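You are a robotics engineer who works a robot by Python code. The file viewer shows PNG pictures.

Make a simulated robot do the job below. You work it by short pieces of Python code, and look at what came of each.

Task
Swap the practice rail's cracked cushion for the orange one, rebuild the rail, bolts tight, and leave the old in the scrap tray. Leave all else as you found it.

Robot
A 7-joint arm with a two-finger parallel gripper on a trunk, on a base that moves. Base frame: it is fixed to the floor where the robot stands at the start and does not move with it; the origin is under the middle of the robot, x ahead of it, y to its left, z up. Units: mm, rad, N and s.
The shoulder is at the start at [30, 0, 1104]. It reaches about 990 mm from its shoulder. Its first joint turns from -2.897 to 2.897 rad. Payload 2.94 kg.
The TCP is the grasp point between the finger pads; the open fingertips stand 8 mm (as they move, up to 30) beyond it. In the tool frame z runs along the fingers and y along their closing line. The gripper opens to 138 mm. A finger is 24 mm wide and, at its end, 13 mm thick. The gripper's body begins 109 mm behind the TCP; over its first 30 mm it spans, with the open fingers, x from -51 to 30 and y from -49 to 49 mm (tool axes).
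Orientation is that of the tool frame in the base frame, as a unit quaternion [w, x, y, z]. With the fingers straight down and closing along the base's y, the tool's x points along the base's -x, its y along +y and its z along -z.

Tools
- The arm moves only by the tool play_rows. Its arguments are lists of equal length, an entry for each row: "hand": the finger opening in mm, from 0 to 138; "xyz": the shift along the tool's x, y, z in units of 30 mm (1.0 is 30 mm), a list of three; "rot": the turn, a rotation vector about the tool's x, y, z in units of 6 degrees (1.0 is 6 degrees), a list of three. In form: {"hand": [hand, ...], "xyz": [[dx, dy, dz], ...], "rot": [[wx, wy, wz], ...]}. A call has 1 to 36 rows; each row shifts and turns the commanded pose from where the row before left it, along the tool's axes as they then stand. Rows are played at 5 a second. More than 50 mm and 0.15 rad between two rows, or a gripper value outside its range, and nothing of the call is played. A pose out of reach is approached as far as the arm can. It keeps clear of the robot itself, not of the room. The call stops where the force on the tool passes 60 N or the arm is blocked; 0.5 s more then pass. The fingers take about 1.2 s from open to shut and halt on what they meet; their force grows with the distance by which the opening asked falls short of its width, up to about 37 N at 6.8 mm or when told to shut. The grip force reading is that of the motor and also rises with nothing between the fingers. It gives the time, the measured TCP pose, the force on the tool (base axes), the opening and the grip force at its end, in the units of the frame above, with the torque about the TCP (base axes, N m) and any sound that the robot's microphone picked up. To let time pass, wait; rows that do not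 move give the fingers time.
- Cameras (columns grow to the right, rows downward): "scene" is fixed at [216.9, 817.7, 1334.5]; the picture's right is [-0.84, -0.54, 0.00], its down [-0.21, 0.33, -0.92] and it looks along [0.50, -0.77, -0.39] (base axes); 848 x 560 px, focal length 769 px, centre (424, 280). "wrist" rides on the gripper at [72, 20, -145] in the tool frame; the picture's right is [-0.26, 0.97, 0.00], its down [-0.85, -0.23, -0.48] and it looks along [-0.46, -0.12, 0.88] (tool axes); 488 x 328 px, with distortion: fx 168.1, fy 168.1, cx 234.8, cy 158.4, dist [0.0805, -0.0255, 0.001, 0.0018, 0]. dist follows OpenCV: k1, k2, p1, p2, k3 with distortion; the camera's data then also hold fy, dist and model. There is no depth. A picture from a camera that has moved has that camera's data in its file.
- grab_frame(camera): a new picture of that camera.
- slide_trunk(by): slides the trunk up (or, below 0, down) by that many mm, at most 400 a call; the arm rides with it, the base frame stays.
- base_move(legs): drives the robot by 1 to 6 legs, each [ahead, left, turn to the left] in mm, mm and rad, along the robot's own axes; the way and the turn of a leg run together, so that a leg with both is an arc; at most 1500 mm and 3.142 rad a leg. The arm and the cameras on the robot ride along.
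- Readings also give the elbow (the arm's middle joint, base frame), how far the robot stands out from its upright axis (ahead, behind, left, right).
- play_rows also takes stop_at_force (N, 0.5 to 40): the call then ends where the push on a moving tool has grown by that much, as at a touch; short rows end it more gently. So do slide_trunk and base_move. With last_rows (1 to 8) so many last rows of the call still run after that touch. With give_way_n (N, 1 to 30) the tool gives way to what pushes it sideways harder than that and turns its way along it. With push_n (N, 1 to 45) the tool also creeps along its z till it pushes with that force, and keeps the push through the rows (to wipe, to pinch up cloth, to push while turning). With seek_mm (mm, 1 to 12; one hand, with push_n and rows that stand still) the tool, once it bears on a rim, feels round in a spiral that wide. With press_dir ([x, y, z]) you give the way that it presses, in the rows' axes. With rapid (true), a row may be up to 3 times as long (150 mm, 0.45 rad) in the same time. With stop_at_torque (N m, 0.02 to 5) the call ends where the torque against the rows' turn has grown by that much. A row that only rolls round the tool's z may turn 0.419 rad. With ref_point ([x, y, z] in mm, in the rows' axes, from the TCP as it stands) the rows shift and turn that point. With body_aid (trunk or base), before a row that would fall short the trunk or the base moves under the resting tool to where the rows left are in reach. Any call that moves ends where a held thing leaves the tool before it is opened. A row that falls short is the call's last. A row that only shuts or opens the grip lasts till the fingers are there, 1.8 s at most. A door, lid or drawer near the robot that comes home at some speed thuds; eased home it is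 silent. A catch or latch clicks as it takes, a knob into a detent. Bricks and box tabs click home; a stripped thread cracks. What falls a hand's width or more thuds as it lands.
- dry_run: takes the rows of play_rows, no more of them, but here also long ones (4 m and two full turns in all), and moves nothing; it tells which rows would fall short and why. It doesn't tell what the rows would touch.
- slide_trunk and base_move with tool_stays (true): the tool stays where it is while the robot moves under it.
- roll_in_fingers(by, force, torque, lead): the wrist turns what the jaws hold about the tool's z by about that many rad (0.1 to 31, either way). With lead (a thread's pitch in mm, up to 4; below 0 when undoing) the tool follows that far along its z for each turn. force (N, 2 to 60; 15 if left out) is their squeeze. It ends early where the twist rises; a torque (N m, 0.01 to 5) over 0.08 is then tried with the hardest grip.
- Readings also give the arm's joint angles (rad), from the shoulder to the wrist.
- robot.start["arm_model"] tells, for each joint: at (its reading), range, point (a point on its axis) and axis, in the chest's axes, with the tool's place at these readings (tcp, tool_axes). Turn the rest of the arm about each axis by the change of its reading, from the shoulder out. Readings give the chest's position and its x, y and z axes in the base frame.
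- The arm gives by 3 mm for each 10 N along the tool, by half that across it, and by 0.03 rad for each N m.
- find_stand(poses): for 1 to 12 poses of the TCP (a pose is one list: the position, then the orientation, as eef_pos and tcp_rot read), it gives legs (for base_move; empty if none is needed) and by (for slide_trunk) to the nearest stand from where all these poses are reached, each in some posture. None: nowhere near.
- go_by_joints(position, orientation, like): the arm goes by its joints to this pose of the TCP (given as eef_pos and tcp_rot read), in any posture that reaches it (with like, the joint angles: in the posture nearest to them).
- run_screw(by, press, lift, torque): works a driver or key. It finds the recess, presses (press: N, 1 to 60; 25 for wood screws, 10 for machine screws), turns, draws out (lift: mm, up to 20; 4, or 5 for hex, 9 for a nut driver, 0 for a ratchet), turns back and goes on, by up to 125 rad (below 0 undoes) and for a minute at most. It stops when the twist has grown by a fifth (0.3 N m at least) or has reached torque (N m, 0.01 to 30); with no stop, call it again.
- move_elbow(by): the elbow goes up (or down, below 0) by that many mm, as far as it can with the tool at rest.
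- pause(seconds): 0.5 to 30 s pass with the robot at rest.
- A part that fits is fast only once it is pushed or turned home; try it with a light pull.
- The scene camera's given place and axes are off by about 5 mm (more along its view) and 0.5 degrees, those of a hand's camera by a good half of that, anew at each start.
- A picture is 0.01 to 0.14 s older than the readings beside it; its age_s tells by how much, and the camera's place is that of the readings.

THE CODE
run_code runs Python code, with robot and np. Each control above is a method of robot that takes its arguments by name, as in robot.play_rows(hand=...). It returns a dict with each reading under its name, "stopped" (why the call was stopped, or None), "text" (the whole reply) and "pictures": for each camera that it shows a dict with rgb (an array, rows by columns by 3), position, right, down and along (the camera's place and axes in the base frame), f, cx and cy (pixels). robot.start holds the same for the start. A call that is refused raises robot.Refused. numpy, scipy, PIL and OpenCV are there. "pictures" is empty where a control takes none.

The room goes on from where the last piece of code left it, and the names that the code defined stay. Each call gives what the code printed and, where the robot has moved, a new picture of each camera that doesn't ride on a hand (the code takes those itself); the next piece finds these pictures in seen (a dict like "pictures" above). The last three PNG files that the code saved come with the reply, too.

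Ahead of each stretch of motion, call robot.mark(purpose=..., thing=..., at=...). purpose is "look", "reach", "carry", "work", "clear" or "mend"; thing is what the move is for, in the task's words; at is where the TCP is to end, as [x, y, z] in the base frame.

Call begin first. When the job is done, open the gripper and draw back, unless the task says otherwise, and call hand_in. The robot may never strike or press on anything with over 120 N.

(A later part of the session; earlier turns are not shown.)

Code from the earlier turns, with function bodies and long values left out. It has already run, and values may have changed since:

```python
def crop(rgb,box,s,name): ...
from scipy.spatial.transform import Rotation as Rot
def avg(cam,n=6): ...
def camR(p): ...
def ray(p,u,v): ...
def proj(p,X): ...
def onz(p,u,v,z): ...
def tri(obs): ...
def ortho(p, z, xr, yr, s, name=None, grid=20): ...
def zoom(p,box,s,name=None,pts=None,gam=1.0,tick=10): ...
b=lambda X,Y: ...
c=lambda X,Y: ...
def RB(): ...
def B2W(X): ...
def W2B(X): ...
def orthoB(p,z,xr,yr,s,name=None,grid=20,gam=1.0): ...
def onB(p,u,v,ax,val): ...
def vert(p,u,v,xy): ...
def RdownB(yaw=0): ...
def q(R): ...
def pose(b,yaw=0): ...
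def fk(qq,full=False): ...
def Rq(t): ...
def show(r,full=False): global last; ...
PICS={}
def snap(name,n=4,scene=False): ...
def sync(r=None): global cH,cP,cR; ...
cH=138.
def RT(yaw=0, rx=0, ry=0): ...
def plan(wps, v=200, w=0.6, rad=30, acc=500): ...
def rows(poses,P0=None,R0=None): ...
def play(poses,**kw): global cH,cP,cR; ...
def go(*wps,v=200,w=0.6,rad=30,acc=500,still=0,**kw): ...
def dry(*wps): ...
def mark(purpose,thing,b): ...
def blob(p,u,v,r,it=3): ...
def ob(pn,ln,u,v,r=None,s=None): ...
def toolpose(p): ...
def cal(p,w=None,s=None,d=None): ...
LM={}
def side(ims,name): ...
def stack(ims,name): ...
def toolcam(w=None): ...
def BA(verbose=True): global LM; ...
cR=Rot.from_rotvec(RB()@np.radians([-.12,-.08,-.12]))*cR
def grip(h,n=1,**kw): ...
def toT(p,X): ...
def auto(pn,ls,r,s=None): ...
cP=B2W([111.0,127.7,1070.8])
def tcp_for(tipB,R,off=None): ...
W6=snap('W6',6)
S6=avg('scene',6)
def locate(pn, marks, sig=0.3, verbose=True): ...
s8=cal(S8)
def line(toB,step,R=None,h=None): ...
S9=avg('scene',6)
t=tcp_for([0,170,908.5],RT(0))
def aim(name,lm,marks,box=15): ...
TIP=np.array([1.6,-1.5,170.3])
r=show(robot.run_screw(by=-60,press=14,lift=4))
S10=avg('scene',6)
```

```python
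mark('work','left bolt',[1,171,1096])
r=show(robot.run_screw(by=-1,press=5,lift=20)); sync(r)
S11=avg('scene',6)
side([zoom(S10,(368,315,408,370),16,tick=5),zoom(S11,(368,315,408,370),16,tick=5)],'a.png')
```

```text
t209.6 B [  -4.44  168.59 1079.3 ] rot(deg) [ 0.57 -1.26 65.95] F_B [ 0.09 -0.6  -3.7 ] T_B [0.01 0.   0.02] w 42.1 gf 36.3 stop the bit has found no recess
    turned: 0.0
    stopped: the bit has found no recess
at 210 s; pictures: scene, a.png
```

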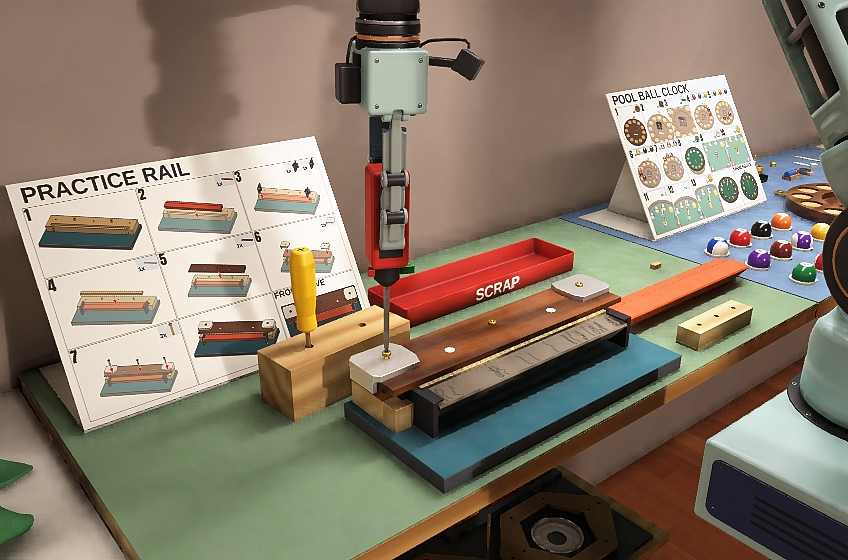

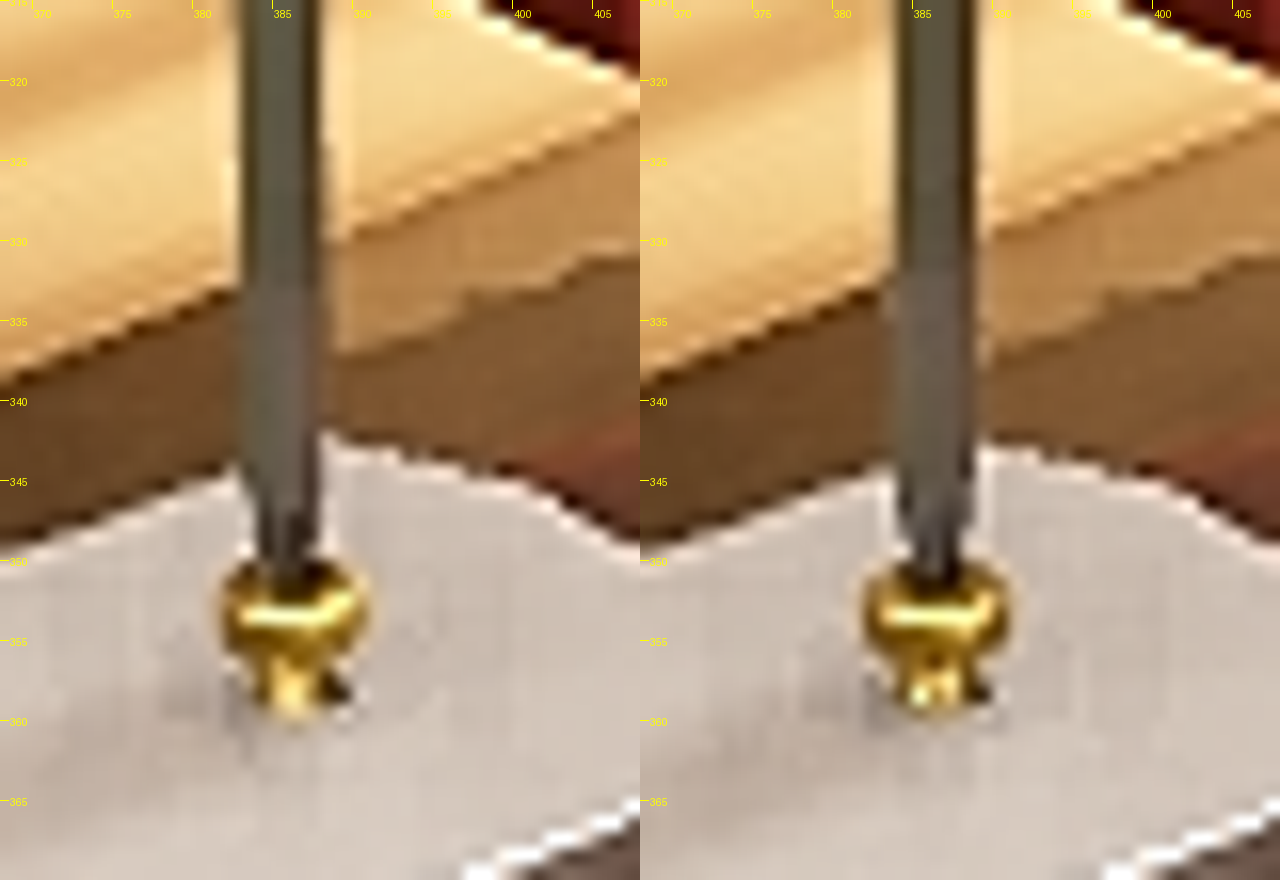

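```python
W9=snap('W9',6); print('cross',blob(W6,235.6,189.5,9),blob(PICS['W8'],235.6,189.5,9),blob(W9,235.6,189.5,9))
w9=locate('W9',dict(dL=6,dR=5,bM=4.5)); tipW=w9['P']+w9['R']@TIP; print('tip',W2B(tipW), last['joint angles'])
zoom(W9,(0,0,488,328),3,'b.png',tick=20)
side([zoom(w9,(220,98,250,128),24,gam=1.2,tick=2,pts=[tipW,B2W([0,170,906])]),zoom(cal(S11),(372,338,402,368),24,tick=2,pts=[tipW,B2W([0,170,906]),B2W([0,170,899])])],'a.png')
zoom(S11,(355,240,420,300),14,'c.png',gam=.8,tick=5)
```

```text
cross (np.float64(235.77), np.float64(189.45)) (np.float64(235.98), np.float64(190.43)) (np.float64(236.12), np.float64(190.96))
numpy/_core/fromnumeric.py:3860: RuntimeWarning: Mean of empty slice.
  return _methods._mean(a, axis=axis, dtype=dtype,
numpy/_core/_methods.py:136: RuntimeWarning: invalid value encountered in divide
  ret = um.true_divide(
Traceback (most recent call last):
  File "code26", line 3, in <module>
    w9=locate('W9',dict(dL=6,dR=5,bM=4.5)); tipW=w9['P']+w9['R']@TIP; print('tip',W2B(tipW), last['joint angles'])
  File "code18", line 13, in locate
    u,v=proj(c0,LM[l])[0]; uv.append(blob(p,u,v,rr)); X.append(LM[l])
                                     ~~~~^^^^^^^^^^
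  File "code11", line 10, in blob
    wt=np.linalg.norm(sub-bg,axis=2)*(d<=r); mx=np.percentile(wt[d<=r],97)
                                                ~~~~~~~~~~~~~^^^^^^^^^^^^^
IndexError: index -1 is out of bounds for axis 0 with size 0
at 210 s; pictures: none, as the robot has not moved
```

```python
w9=cal(W9); tipW=w9['P']+w9['R']@TIP; print('tip',W2B(tipW), last['joint angles'])
zoom(w9,(0,0,488,328),3,'b.png',tick=20,pts=list(LM.values()))
side([zoom(w9,(220,98,250,128),24,gam=1.2,tick=2,pts=[tipW,B2W([0,170,906])]),zoom(cal(S11),(372,338,402,368),24,tick=2,pts=[tipW,B2W([0,170,906]),B2W([0,170,899])])],'a.png')
zoom(S11,(355,240,420,300),14,'c.png',gam=.8,tick=5)
```

```text
tip [ -1.39 169.43 907.75] [0.374, 0.6, 1.25, 1.607, -0.579, 1.339, -0.209]
at 210 s; pictures: b.png, a.png, c.png
```

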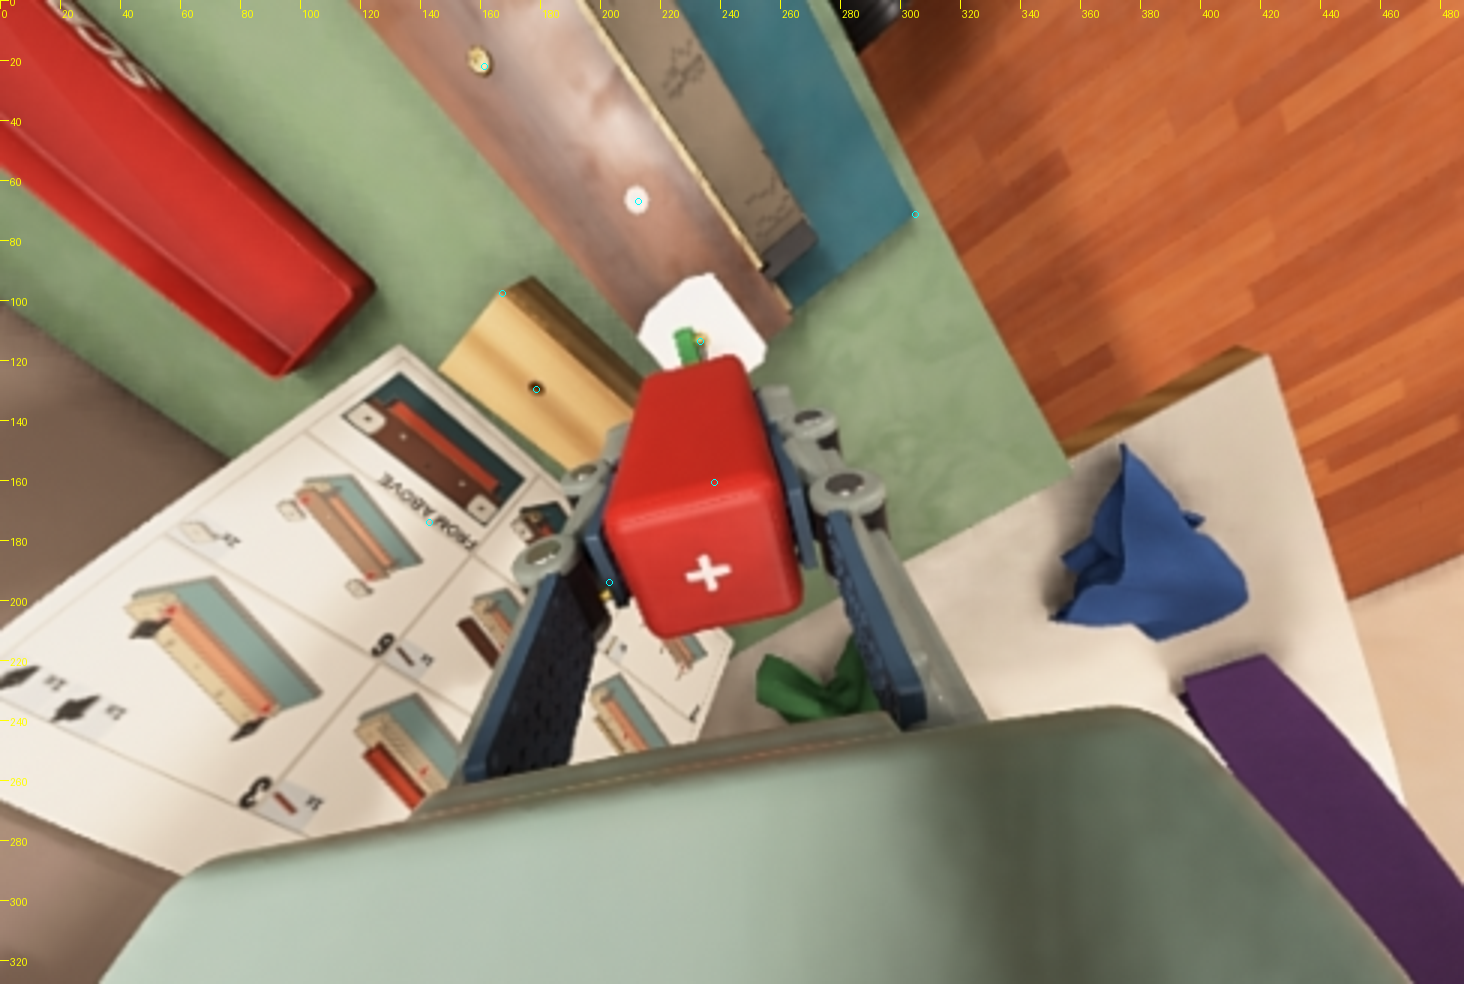

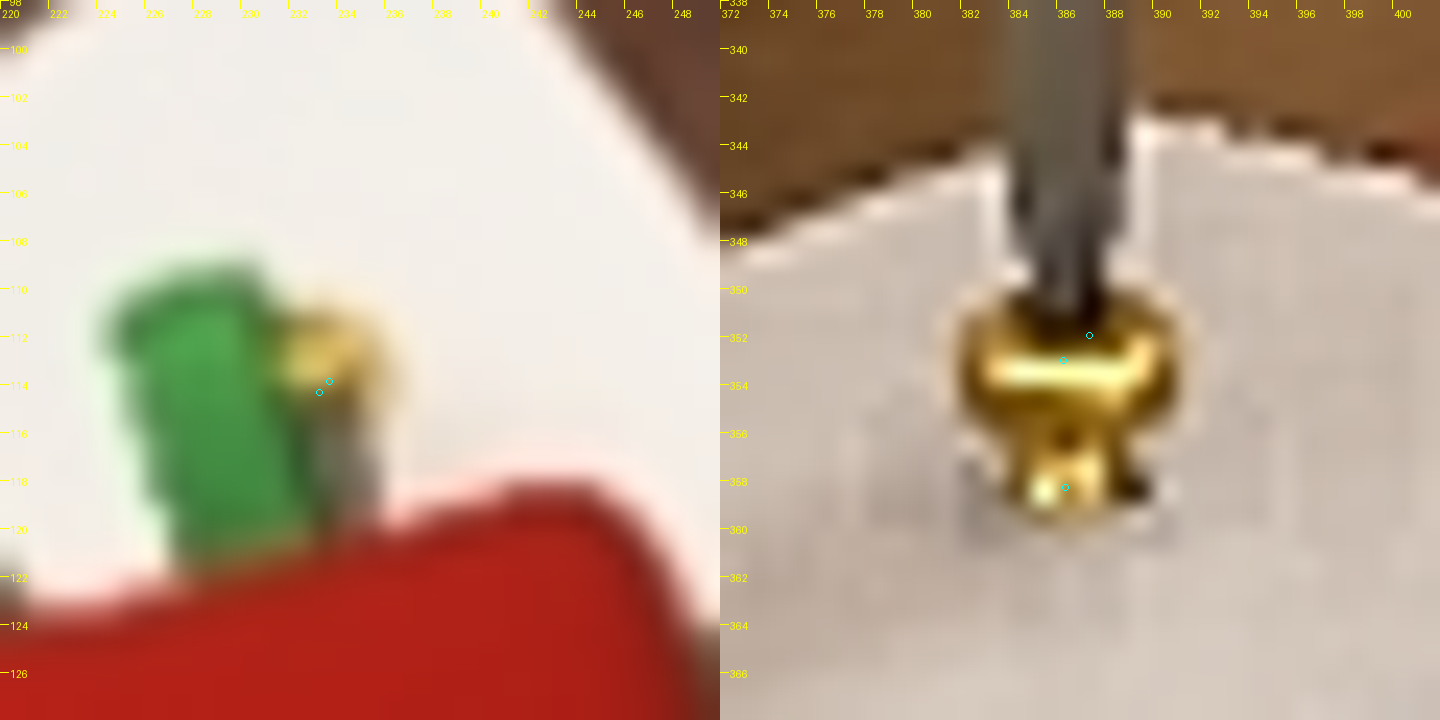

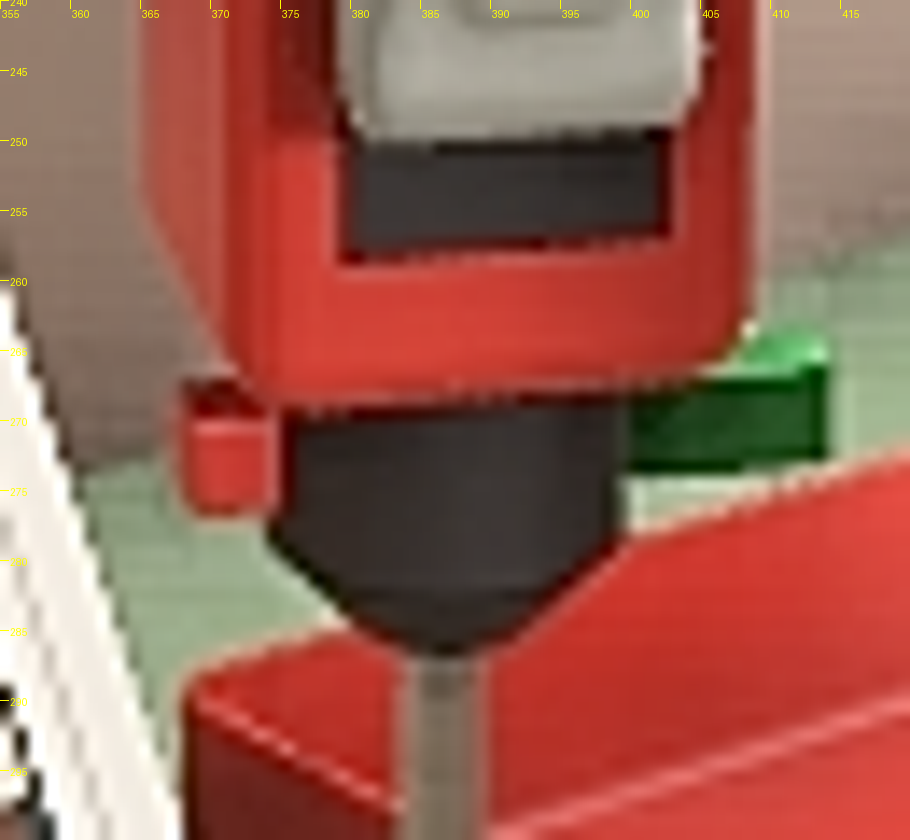

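```python
ob('W9','dL',212.4,66.5,7); ob('W9','bM',160,20.5,7,.5); ob('W9','hole',179,129.3,4,.4); ob('W9','sFR',167,97.3); ob('W9','pFL',304.5,72,None,.8)
auto('W6',['dL','dR'],5.5); auto('W6',['bM','bR'],4.5,.4); ob('W6','h1',3.6,105,None,.5); ob('W6','pFL',234,13); ob('W6','pFR',31,78.7)
BA()
w9=cal(W9); print('tcp',W2B(w9['P']),'tip',W2B(w9['P']+w9['R']@TIP))
sync(last); a=W2B(cP); zt=cR.apply([0,0,1])@RB()
mark('work','left bolt',a+zt*4)
r=play(line(a+zt*5.5,0.5),stop_at_force=4)
S12=avg('scene',6)
side([zoom(S11,(368,325,408,370),16,tick=5),zoom(S12,(368,325,408,370),16,tick=5)],'a.png')
```

```text
wrist [0.21 0.1  1.7 ] [-0.45 -0.02  0.18] scene [ 2.51 -3.49 -2.8 ] [-0.15 -0.14  0.16] cost 23.478852841015083 72 fing [11.92  7.83 27.52  0.11]
sd [0.53 0.43 0.92] [0.14 0.09 0.06]
bL [  0.27 169.91 900.58] [0.49 0.45 1.17] [('S', 0.2), ('W0', 0.3), ('W2', 0.1), ('W3', 0.1), ('W4', 0.1), ('W5', 0.1)]
bM [  0.07   0.51 893.22] [0.51 0.55 1.23] [('S', 0.6), ('W2', 0.4), ('W3', 0.7), ('W4', 0.1), ('W5', 0.5), ('W9', 0.2), ('W6', 0.4)]
bR [   0.22 -169.96  900.38] [0.59 0.64 1.19] [('S', 0.4), ('W1', 0.1), ('W2', 0.1), ('W3', 0.3), ('W5', 0.1), ('W6', 0.2)]
dL [-20.14  89.79 892.01] [0.46 0.38 1.03] [('S', 0.1), ('W0', 0.1), ('W1', 0.1), ('W2', 0.1), ('W3', 0.1), ('W4', 0.0), ('W5', 0.0), ('W9', 0.1), ('W6', 0.1)]
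dR [-20.04 -90.08 892.35] [0.51 0.55 1.1 ] [('S', 0.1), ('W2', 0.2), ('W3', 0.1), ('W5', 0.2), ('W6', 0.1)]
ec [ 111.    129.86 1043.53] [0.85 0.77 1.12] [('S', 0.0), ('W2', 0.1)]
h1 [-121.62 -294.76  846.22] [0.7  0.59 1.26] [('S', 0.1), ('W0', 0.1), ('W1', 0.1), ('W2', 0.2), ('W6', 0.3)]
h2 [-121.42 -339.56  846.39] [0.73 0.66 1.35] [('S', 0.0), ('W0', 0.0), ('W1', 0.1), ('W2', 0.1)]
h3 [-121.56 -384.62  846.4 ] [0.76 0.76 1.44] [('S', 0.1), ('W0', 0.2), ('W1', 0.1), ('W2', 0.1)]
hole [110.3  128.07 887.  ] [0.72 0.69 1.39] [('W5', 0.1), ('S5', 0.0), ('W9', 0.1)]
pFL [-150.6   209.46  837.04] [0.76 0.72 1.29] [('S', 0.4), ('W0', 0.5), ('W2', 0.4), ('W9', 0.8), ('W6', 0.3)]
pFR [-151.21 -209.01  837.62] [0.82 0.97 1.4 ] [('S', 0.3), ('W2', 0.0), ('W1', 1.2), ('W6', 0.4)]
sFL [ 61.65 262.12 887.88] [0.63 0.61 1.33] [('S', 0.2), ('W2', 0.2), ('W3', 0.4), ('W4', 0.1), ('W5', 0.3)]
sFR [ 79.28  73.43 887.49] [0.62 0.74 1.49] [('S', 0.1), ('W3', 0.2), ('W4', 0.2), ('W5', 0.4), ('W9', 0.2)]
yc [  98.83  215.65 1014.25] [0.86 0.62 1.17] [('S', 0.3), ('W2', 0.2)]
tcp [  -4.19  168.46 1078.07] tip [ -1.35 169.81 907.79]
t212.1 B [  -6.02  169.55 1075.8 ] rot(deg) [ 0.57 -1.26 65.95] F_B [-0.1  -0.66 -3.7 ] T_B [-0.04 -0.08 -0.03] w 42.1 gf 36.3 stop stopped in row 10: the force on the tool changed by as much as was asked; the commanded pose now lies on the row's line, as far along as the tool got
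    joints allow a turn about the tool's z of: [3.491, -3.142]
    stopped in row 10: the force on the tool changed by as much as was asked; the commanded pose now lies on the row's line, as far along as the tool got
at 212 s; pictures: scene, a.png
```

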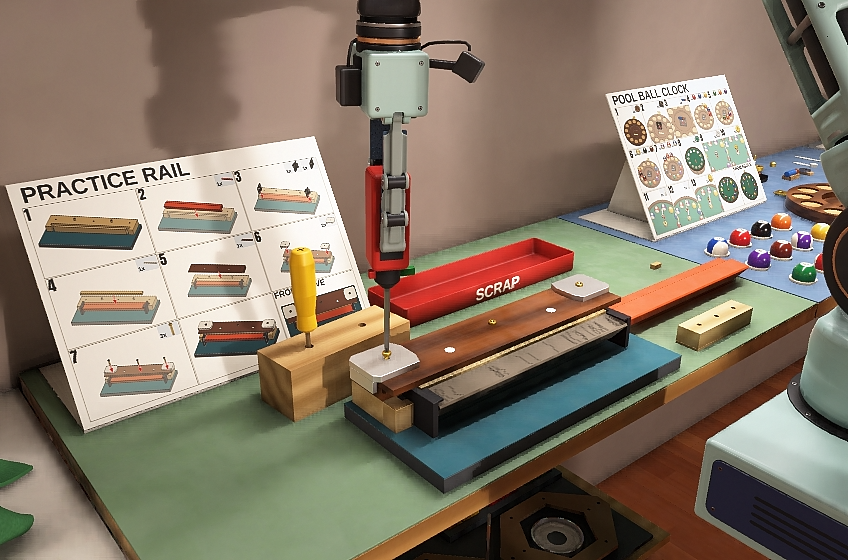

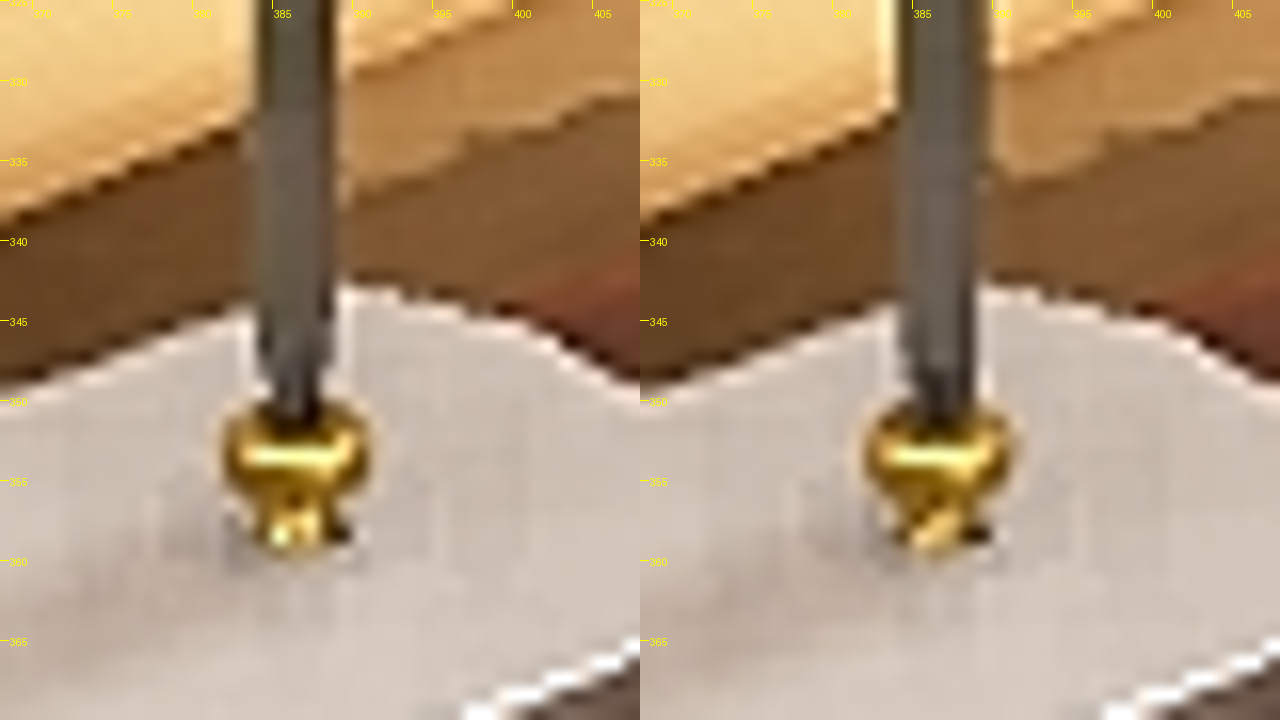

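```python
def tipnow(R=None): return W2B(cP+(R or cR).apply(TIP))
def tipline(toTip,step,R=None):
    a=tipnow(); toTip=np.array(toTip,float); n=max(int(np.ceil(np.linalg.norm(toTip-a)/step)),1); R=R or cR; out=[]
    for k in range(1,n+1):
        Rk=cR*Rot.from_rotvec((cR.inv()*R).as_rotvec()*k/n); out.append((B2W(a+(toTip-a)*k/n)-Rk.apply(TIP),Rk,cH))
    return out
cP=B2W([-5.0,168.9,1075.5]); a=tipnow(); print(a)
mark('carry','left bolt',[-2,170,1086])
r=play(tipline(a+[0.8,0,10],2,RT(66)))
S13=avg('scene',6)
side([zoom(S12,(368,315,408,370),16,tick=5),zoom(S13,(368,315,408,370),16,tick=5)],'a.png')
```

```text
[ -2.18 170.09 905.21]
t213.7 B [  -0.65  172.13 1087.  ] rot(deg) [ 0.3  -0.32 65.85] F_B [ 1.04 -0.29 -3.2 ] T_B [-0.   -0.02  0.05] w 42.1 gf 36.5 stop None
    joints allow a turn about the tool's z of: [3.491, -3.142]
    cmd-meas [-1.45  0.03 -1.49] [-0.4   0.1   0.15]
at 214 s; pictures: scene, a.png
```

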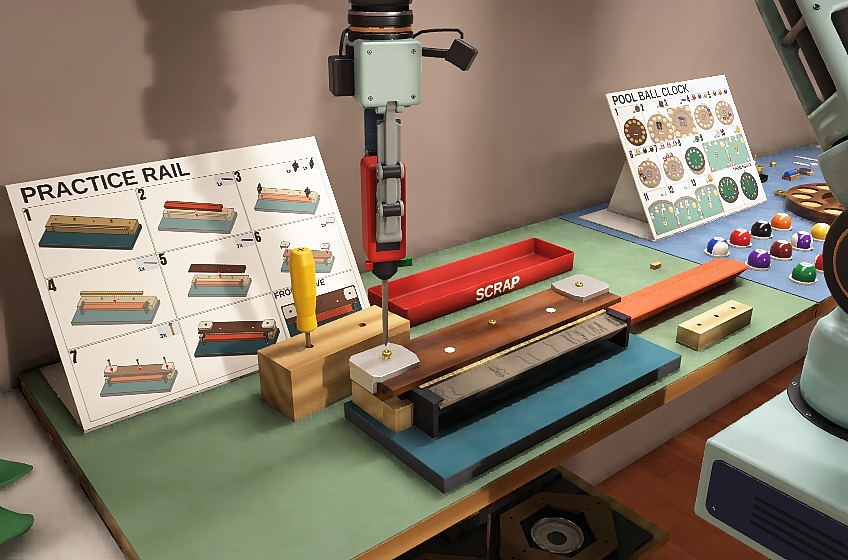

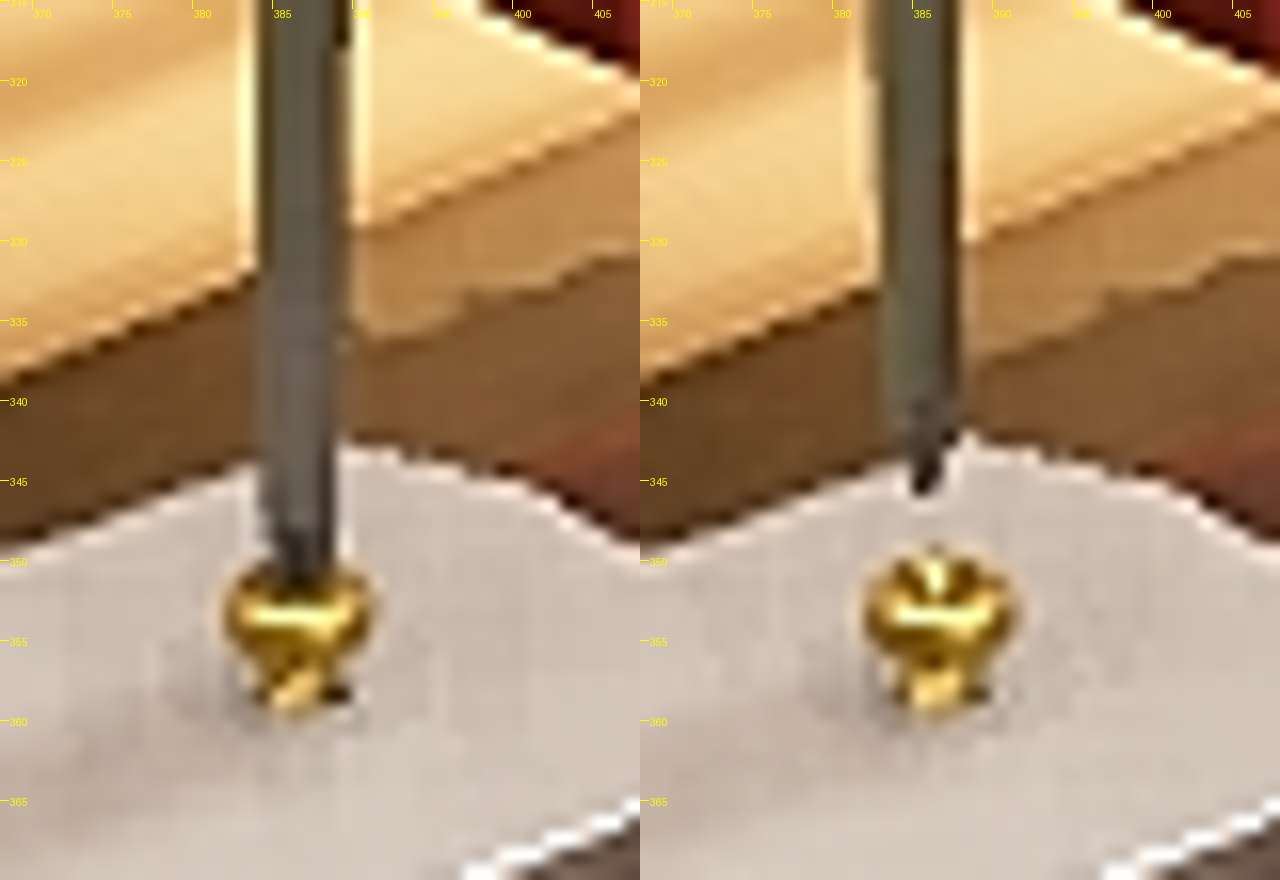

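```python
TIP=np.array([1.4,-1.5,170.0])
cP=B2W(0.5*(W2B(cP)+W2B(last['eef_pos'])))
t=tcp_for([0.1,0.2,902],RT(0))
mark('carry','electric driver to the middle bolt',t)
r=go(([-1,165,1092],RT(62)),([t[0],t[1]+8,1088],RT(2)),(t,RT(0)),v=150,w=.7,rad=20,still=1)
w,s=aim('W10',LM['bM'],dict(dL=6,dR=5.5,bR=4.5))
```

```text
t216.4 B [   0.5    1.8 1071.6] rot(deg) [ 0.15 -0.21  0.12] F_B [-0.54  0.04 -3.1 ] T_B [0. 0. 0.] w 42.1 gf 35.9 stop None
    joints allow a turn about the tool's z of: [2.793, -4.014]
    cmd-meas [ 1.  -0.1  0.4] [-0.15  0.21 -0.12]
W10 tcp [   0.43    0.77 1071.18] d [ 0.02 -0.21  0.06] [-0.01  0.   -0.01] res [0.06 0.01 0.11]
tip [ -0.61  -0.71 901.18] target [  0.07   0.51 893.22]
at 216 s; pictures: scene, a.png
```

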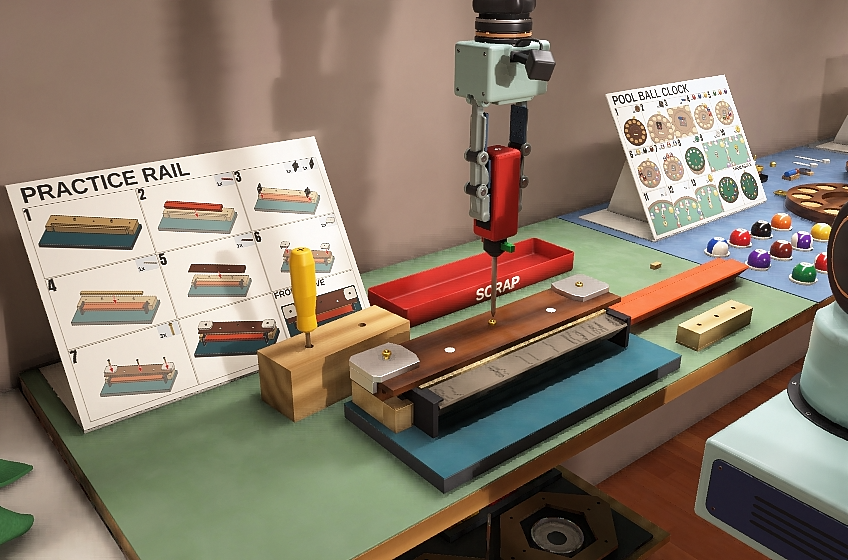

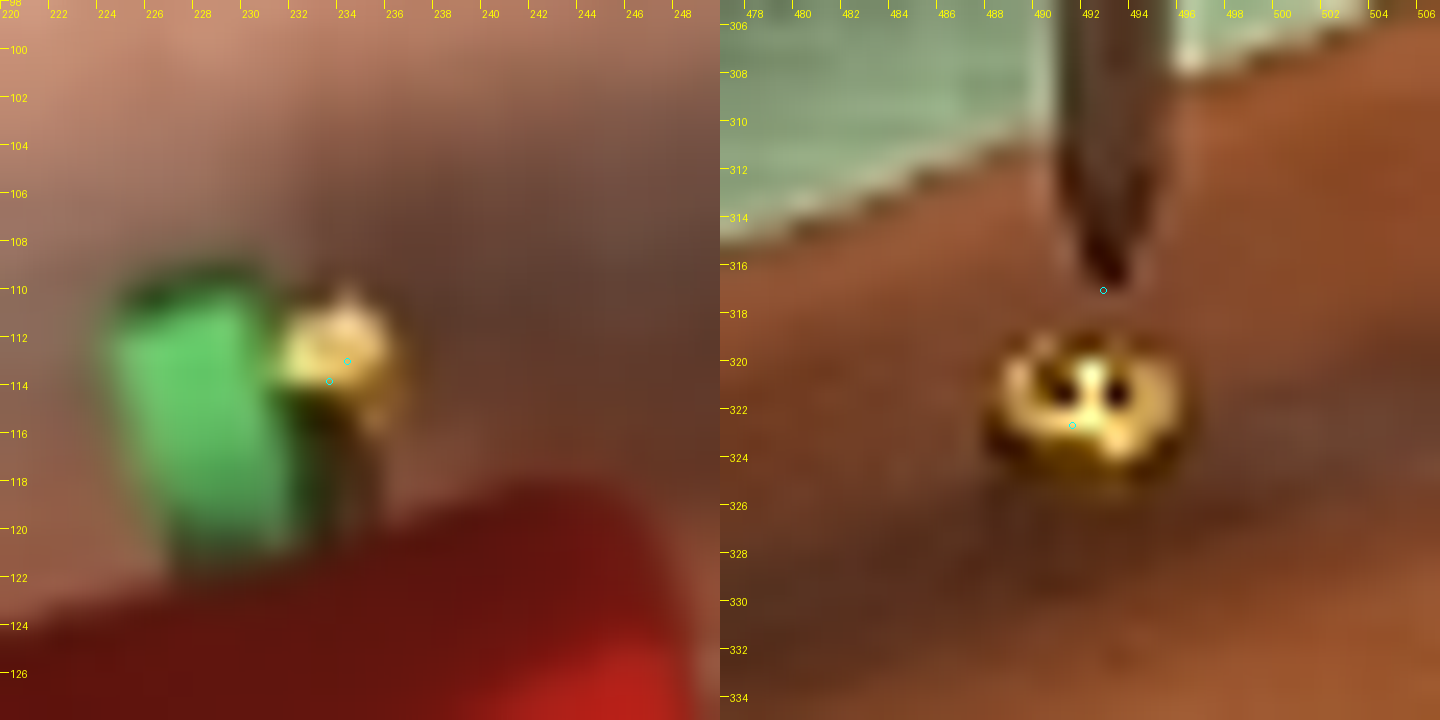

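```python
Sa=avg('scene',4)
mark('work','middle bolt',[1,1,1075])
r=show(robot.run_screw(by=-60,press=14,lift=4)); sync(r)
Sb=avg('scene',6)
side([zoom(Sa,(472,285,512,335),16,tick=5),zoom(Sb,(472,285,512,335),16,tick=5)],'a.png')
```

```text
t299.4 B [   0.7    -0.77 1067.9 ] rot(deg) [ 0.85 -0.21  0.23] F_B [ 0.32  0.31 -3.9 ] T_B [ 0.    0.   -0.01] w 42.1 gf 36.6 stop it comes no further out
    turned: 0.0
    stopped: it comes no further out
at 299 s; pictures: scene, a.png
```

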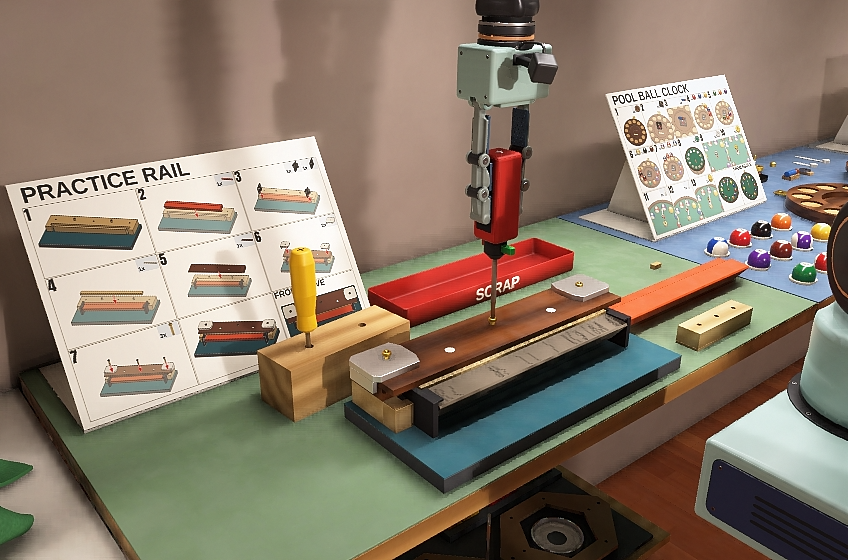

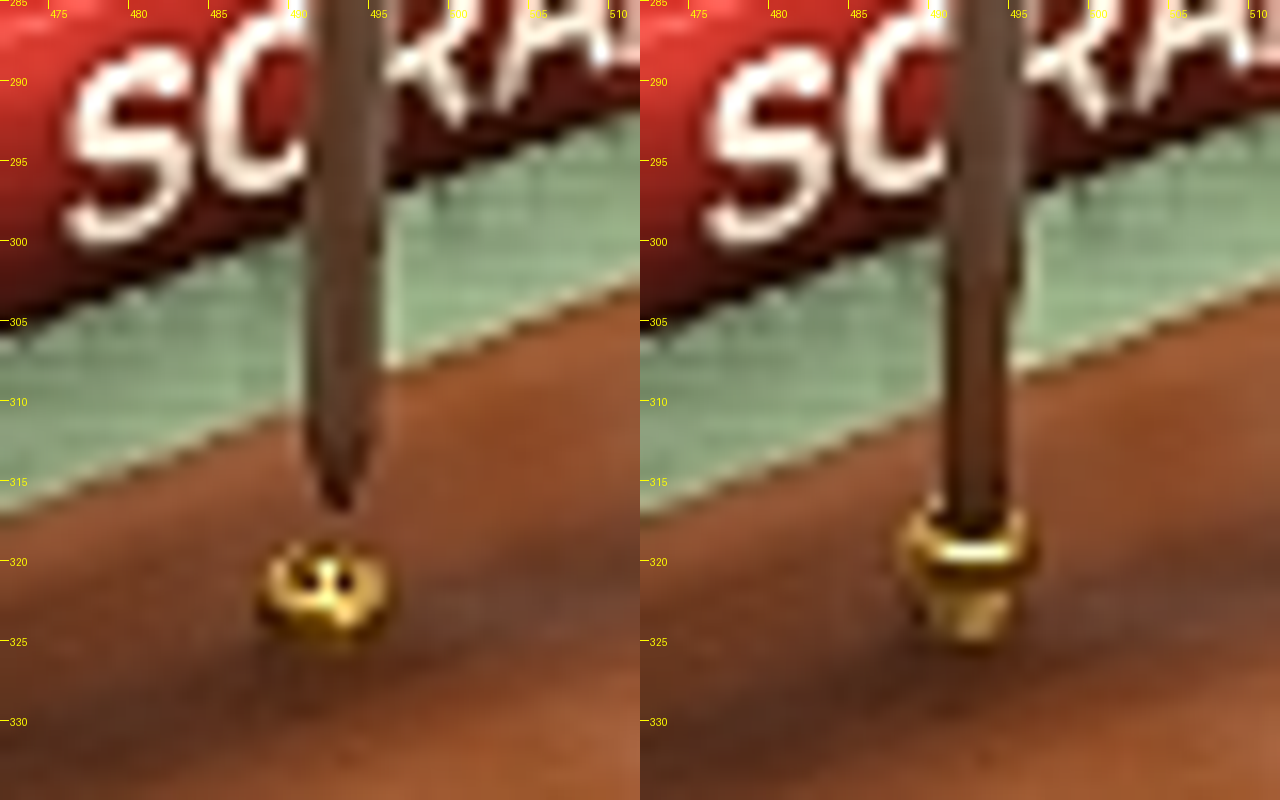

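```python
a=tipnow(); print(a)
mark('clear','middle bolt',[1,1,1081])
r=play(tipline(a+[0,0,13],2.2,RT(0)))
Sc=avg('scene',6)
side([zoom(Sb,(472,285,512,335),16,tick=5),zoom(Sc,(472,285,512,335),16,tick=5)],'a.png')
```

```text
[ -0.06   0.24 897.89]
t301.1 B [   0.66    1.64 1082.8 ] rot(deg) [ 0.24 -0.08  0.12] F_B [ 0.57 -0.13 -3.4 ] T_B [-0.02  0.03  0.02] w 42.1 gf 36.0 stop None
    joints allow a turn about the tool's z of: [2.793, -4.014]
    cmd-meas [ 0.68  0.1  -1.91] [-0.24  0.08 -0.12]
at 301 s; pictures: scene, a.png
```

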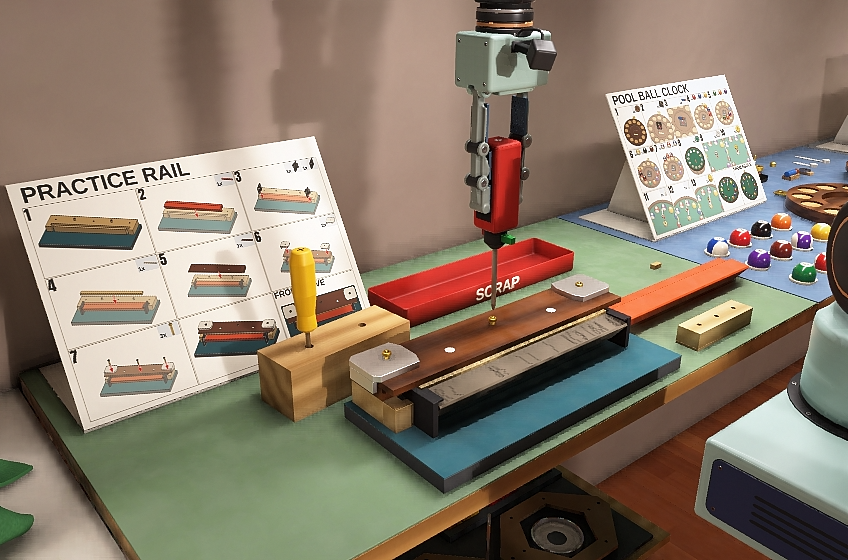

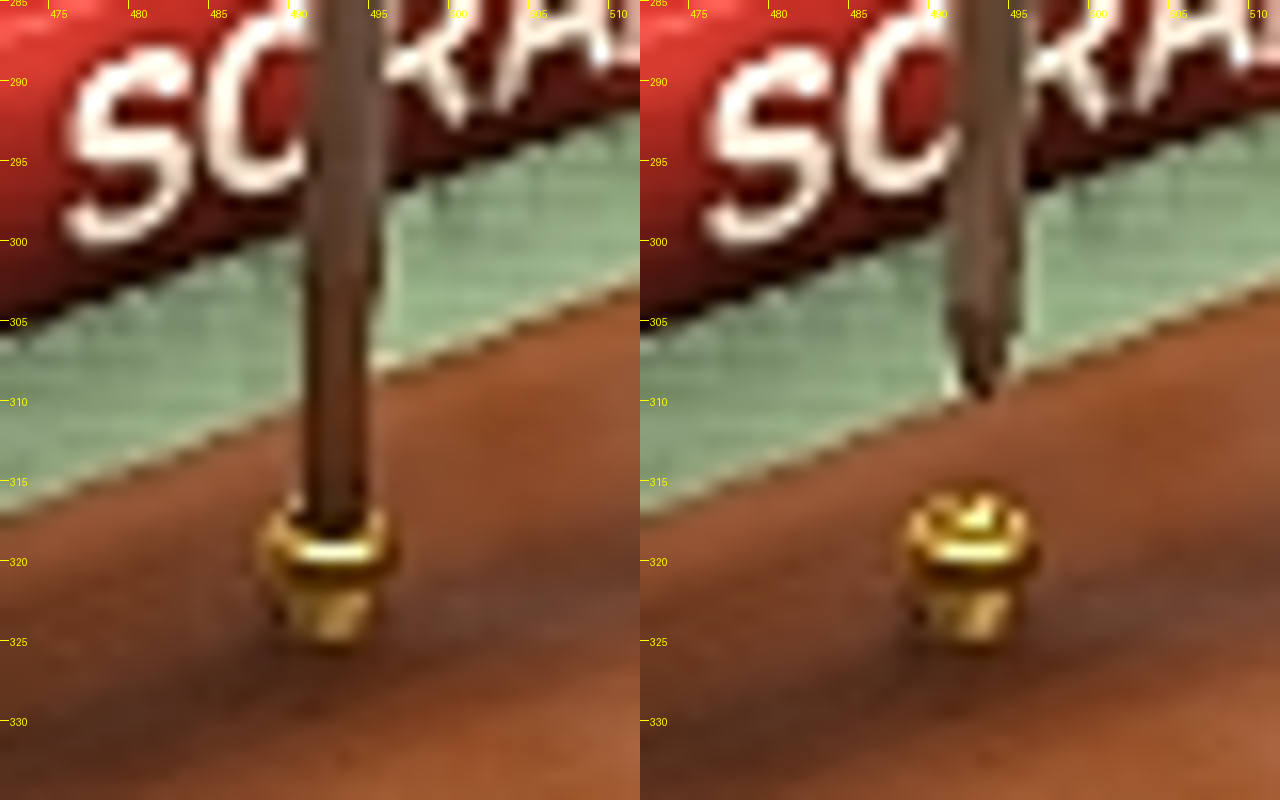

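```python
cP=B2W(0.5*(W2B(cP)+W2B(last['eef_pos'])))
t=tcp_for([0.2,-170,909.5],RT(0))
mark('carry','electric driver to the right bolt',t)
r=go(([t[0],-30,1090],RT(0)),([t[0],t[1]+8,1092],),(t,),v=150,rad=20,still=1)
w,s=aim('W11',LM['bR'],dict(h1=3.5,h2=3.5,h3=3.5))
zoom(w,(0,0,488,328),3,'b.png',tick=20,pts=list(LM.values()))
```

```text
t303.1 B [   1.   -167.81 1081.5 ] rot(deg) [-0.04  0.23  0.  ] F_B [-0.56  0.76 -4.4 ] T_B [ 0.05  0.01 -0.05] w 42.1 gf 35.9 stop None
    joints allow a turn about the tool's z of: [3.142, -3.665]
    cmd-meas [ 0.6  -0.69 -2.  ] [ 0.04 -0.23 -0.  ]
W11 tcp [   1.06 -168.39 1080.74] d [ 0.28  0.1  -0.07] [ 0.   -0.02  0.01] res [0.03 0.2  0.06]
tip [  -0.99 -170.08  910.75] target [   0.22 -169.96  900.38]
at 303 s; pictures: scene, a.png, b.png
```

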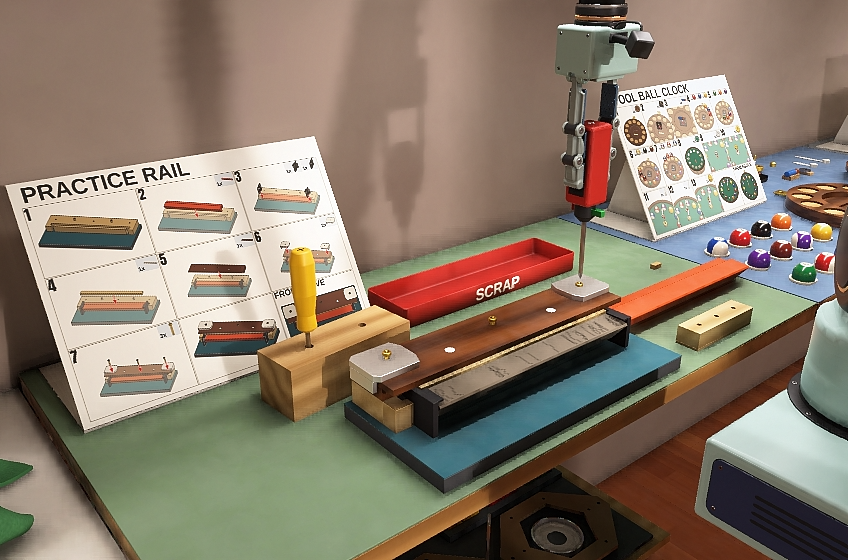

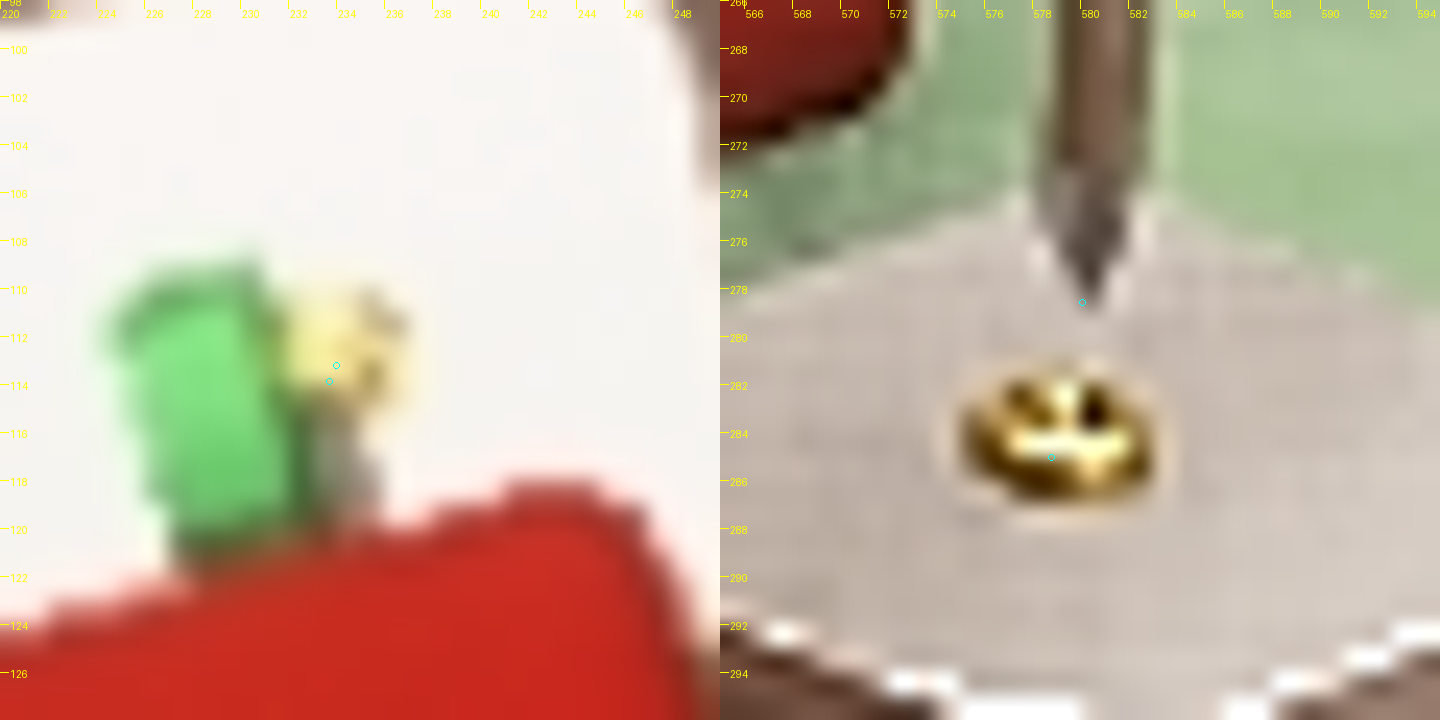

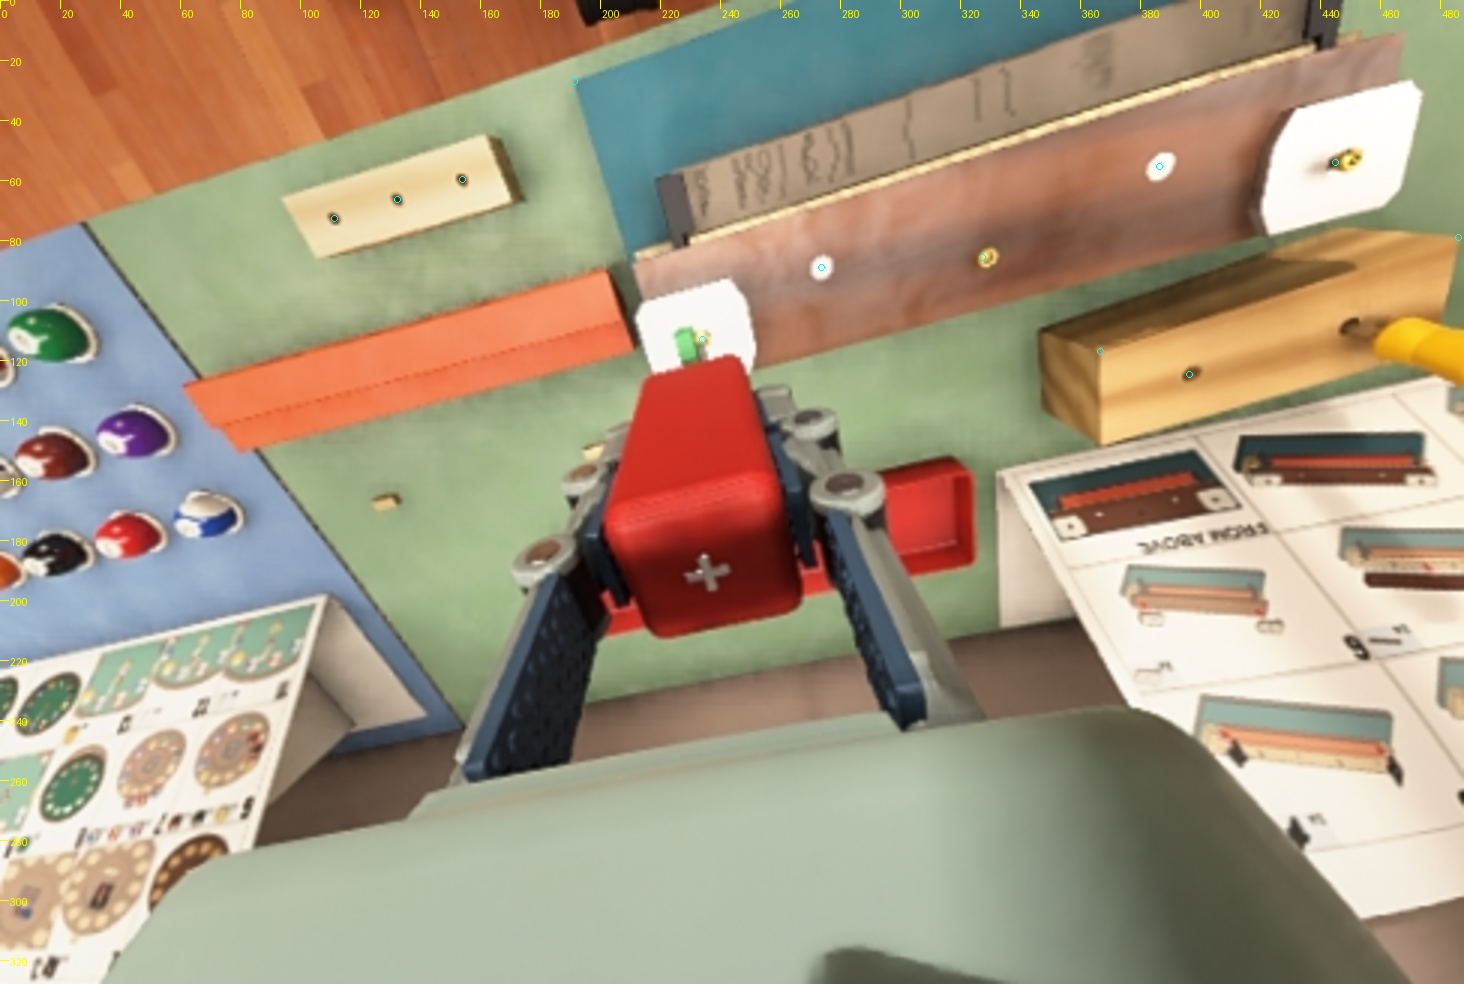

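```python
mark('work','right bolt',[2,-168,1077])
r=play(line(W2B(cP)+[1.3,0.1,-2.5],1.5))
Sa=avg('scene',4)
r=show(robot.run_screw(by=-125,press=14,lift=4)); sync(r)
Sb=avg('scene',6)
side([zoom(Sa,(560,250,600,300),16,tick=5),zoom(Sb,(560,250,600,300),16,tick=5)],'a.png')
```

```text
t303.9 B [   2.08 -167.25 1075.9 ] rot(deg) [-0.04  0.23  0.  ] F_B [-0.25  0.13 -3.3 ] T_B [-0.02  0.02  0.04] w 42.1 gf 36.0 stop None
    joints allow a turn about the tool's z of: [3.142, -3.665]
    cmd-meas [ 0.82 -1.15  1.1 ] [ 0.04 -0.23 -0.  ]
t378.9 B [  -1.01 -169.72 1077.2 ] rot(deg) [ 0.82 -0.8   0.  ] F_B [ 0.98 -0.1  -3.2 ] T_B [ 0.04 -0.01  0.  ] w 42.1 gf 36.1 stop it comes no further out
    turned: 0.0
    stopped: it comes no further out
at 379 s; pictures: scene, a.png
```

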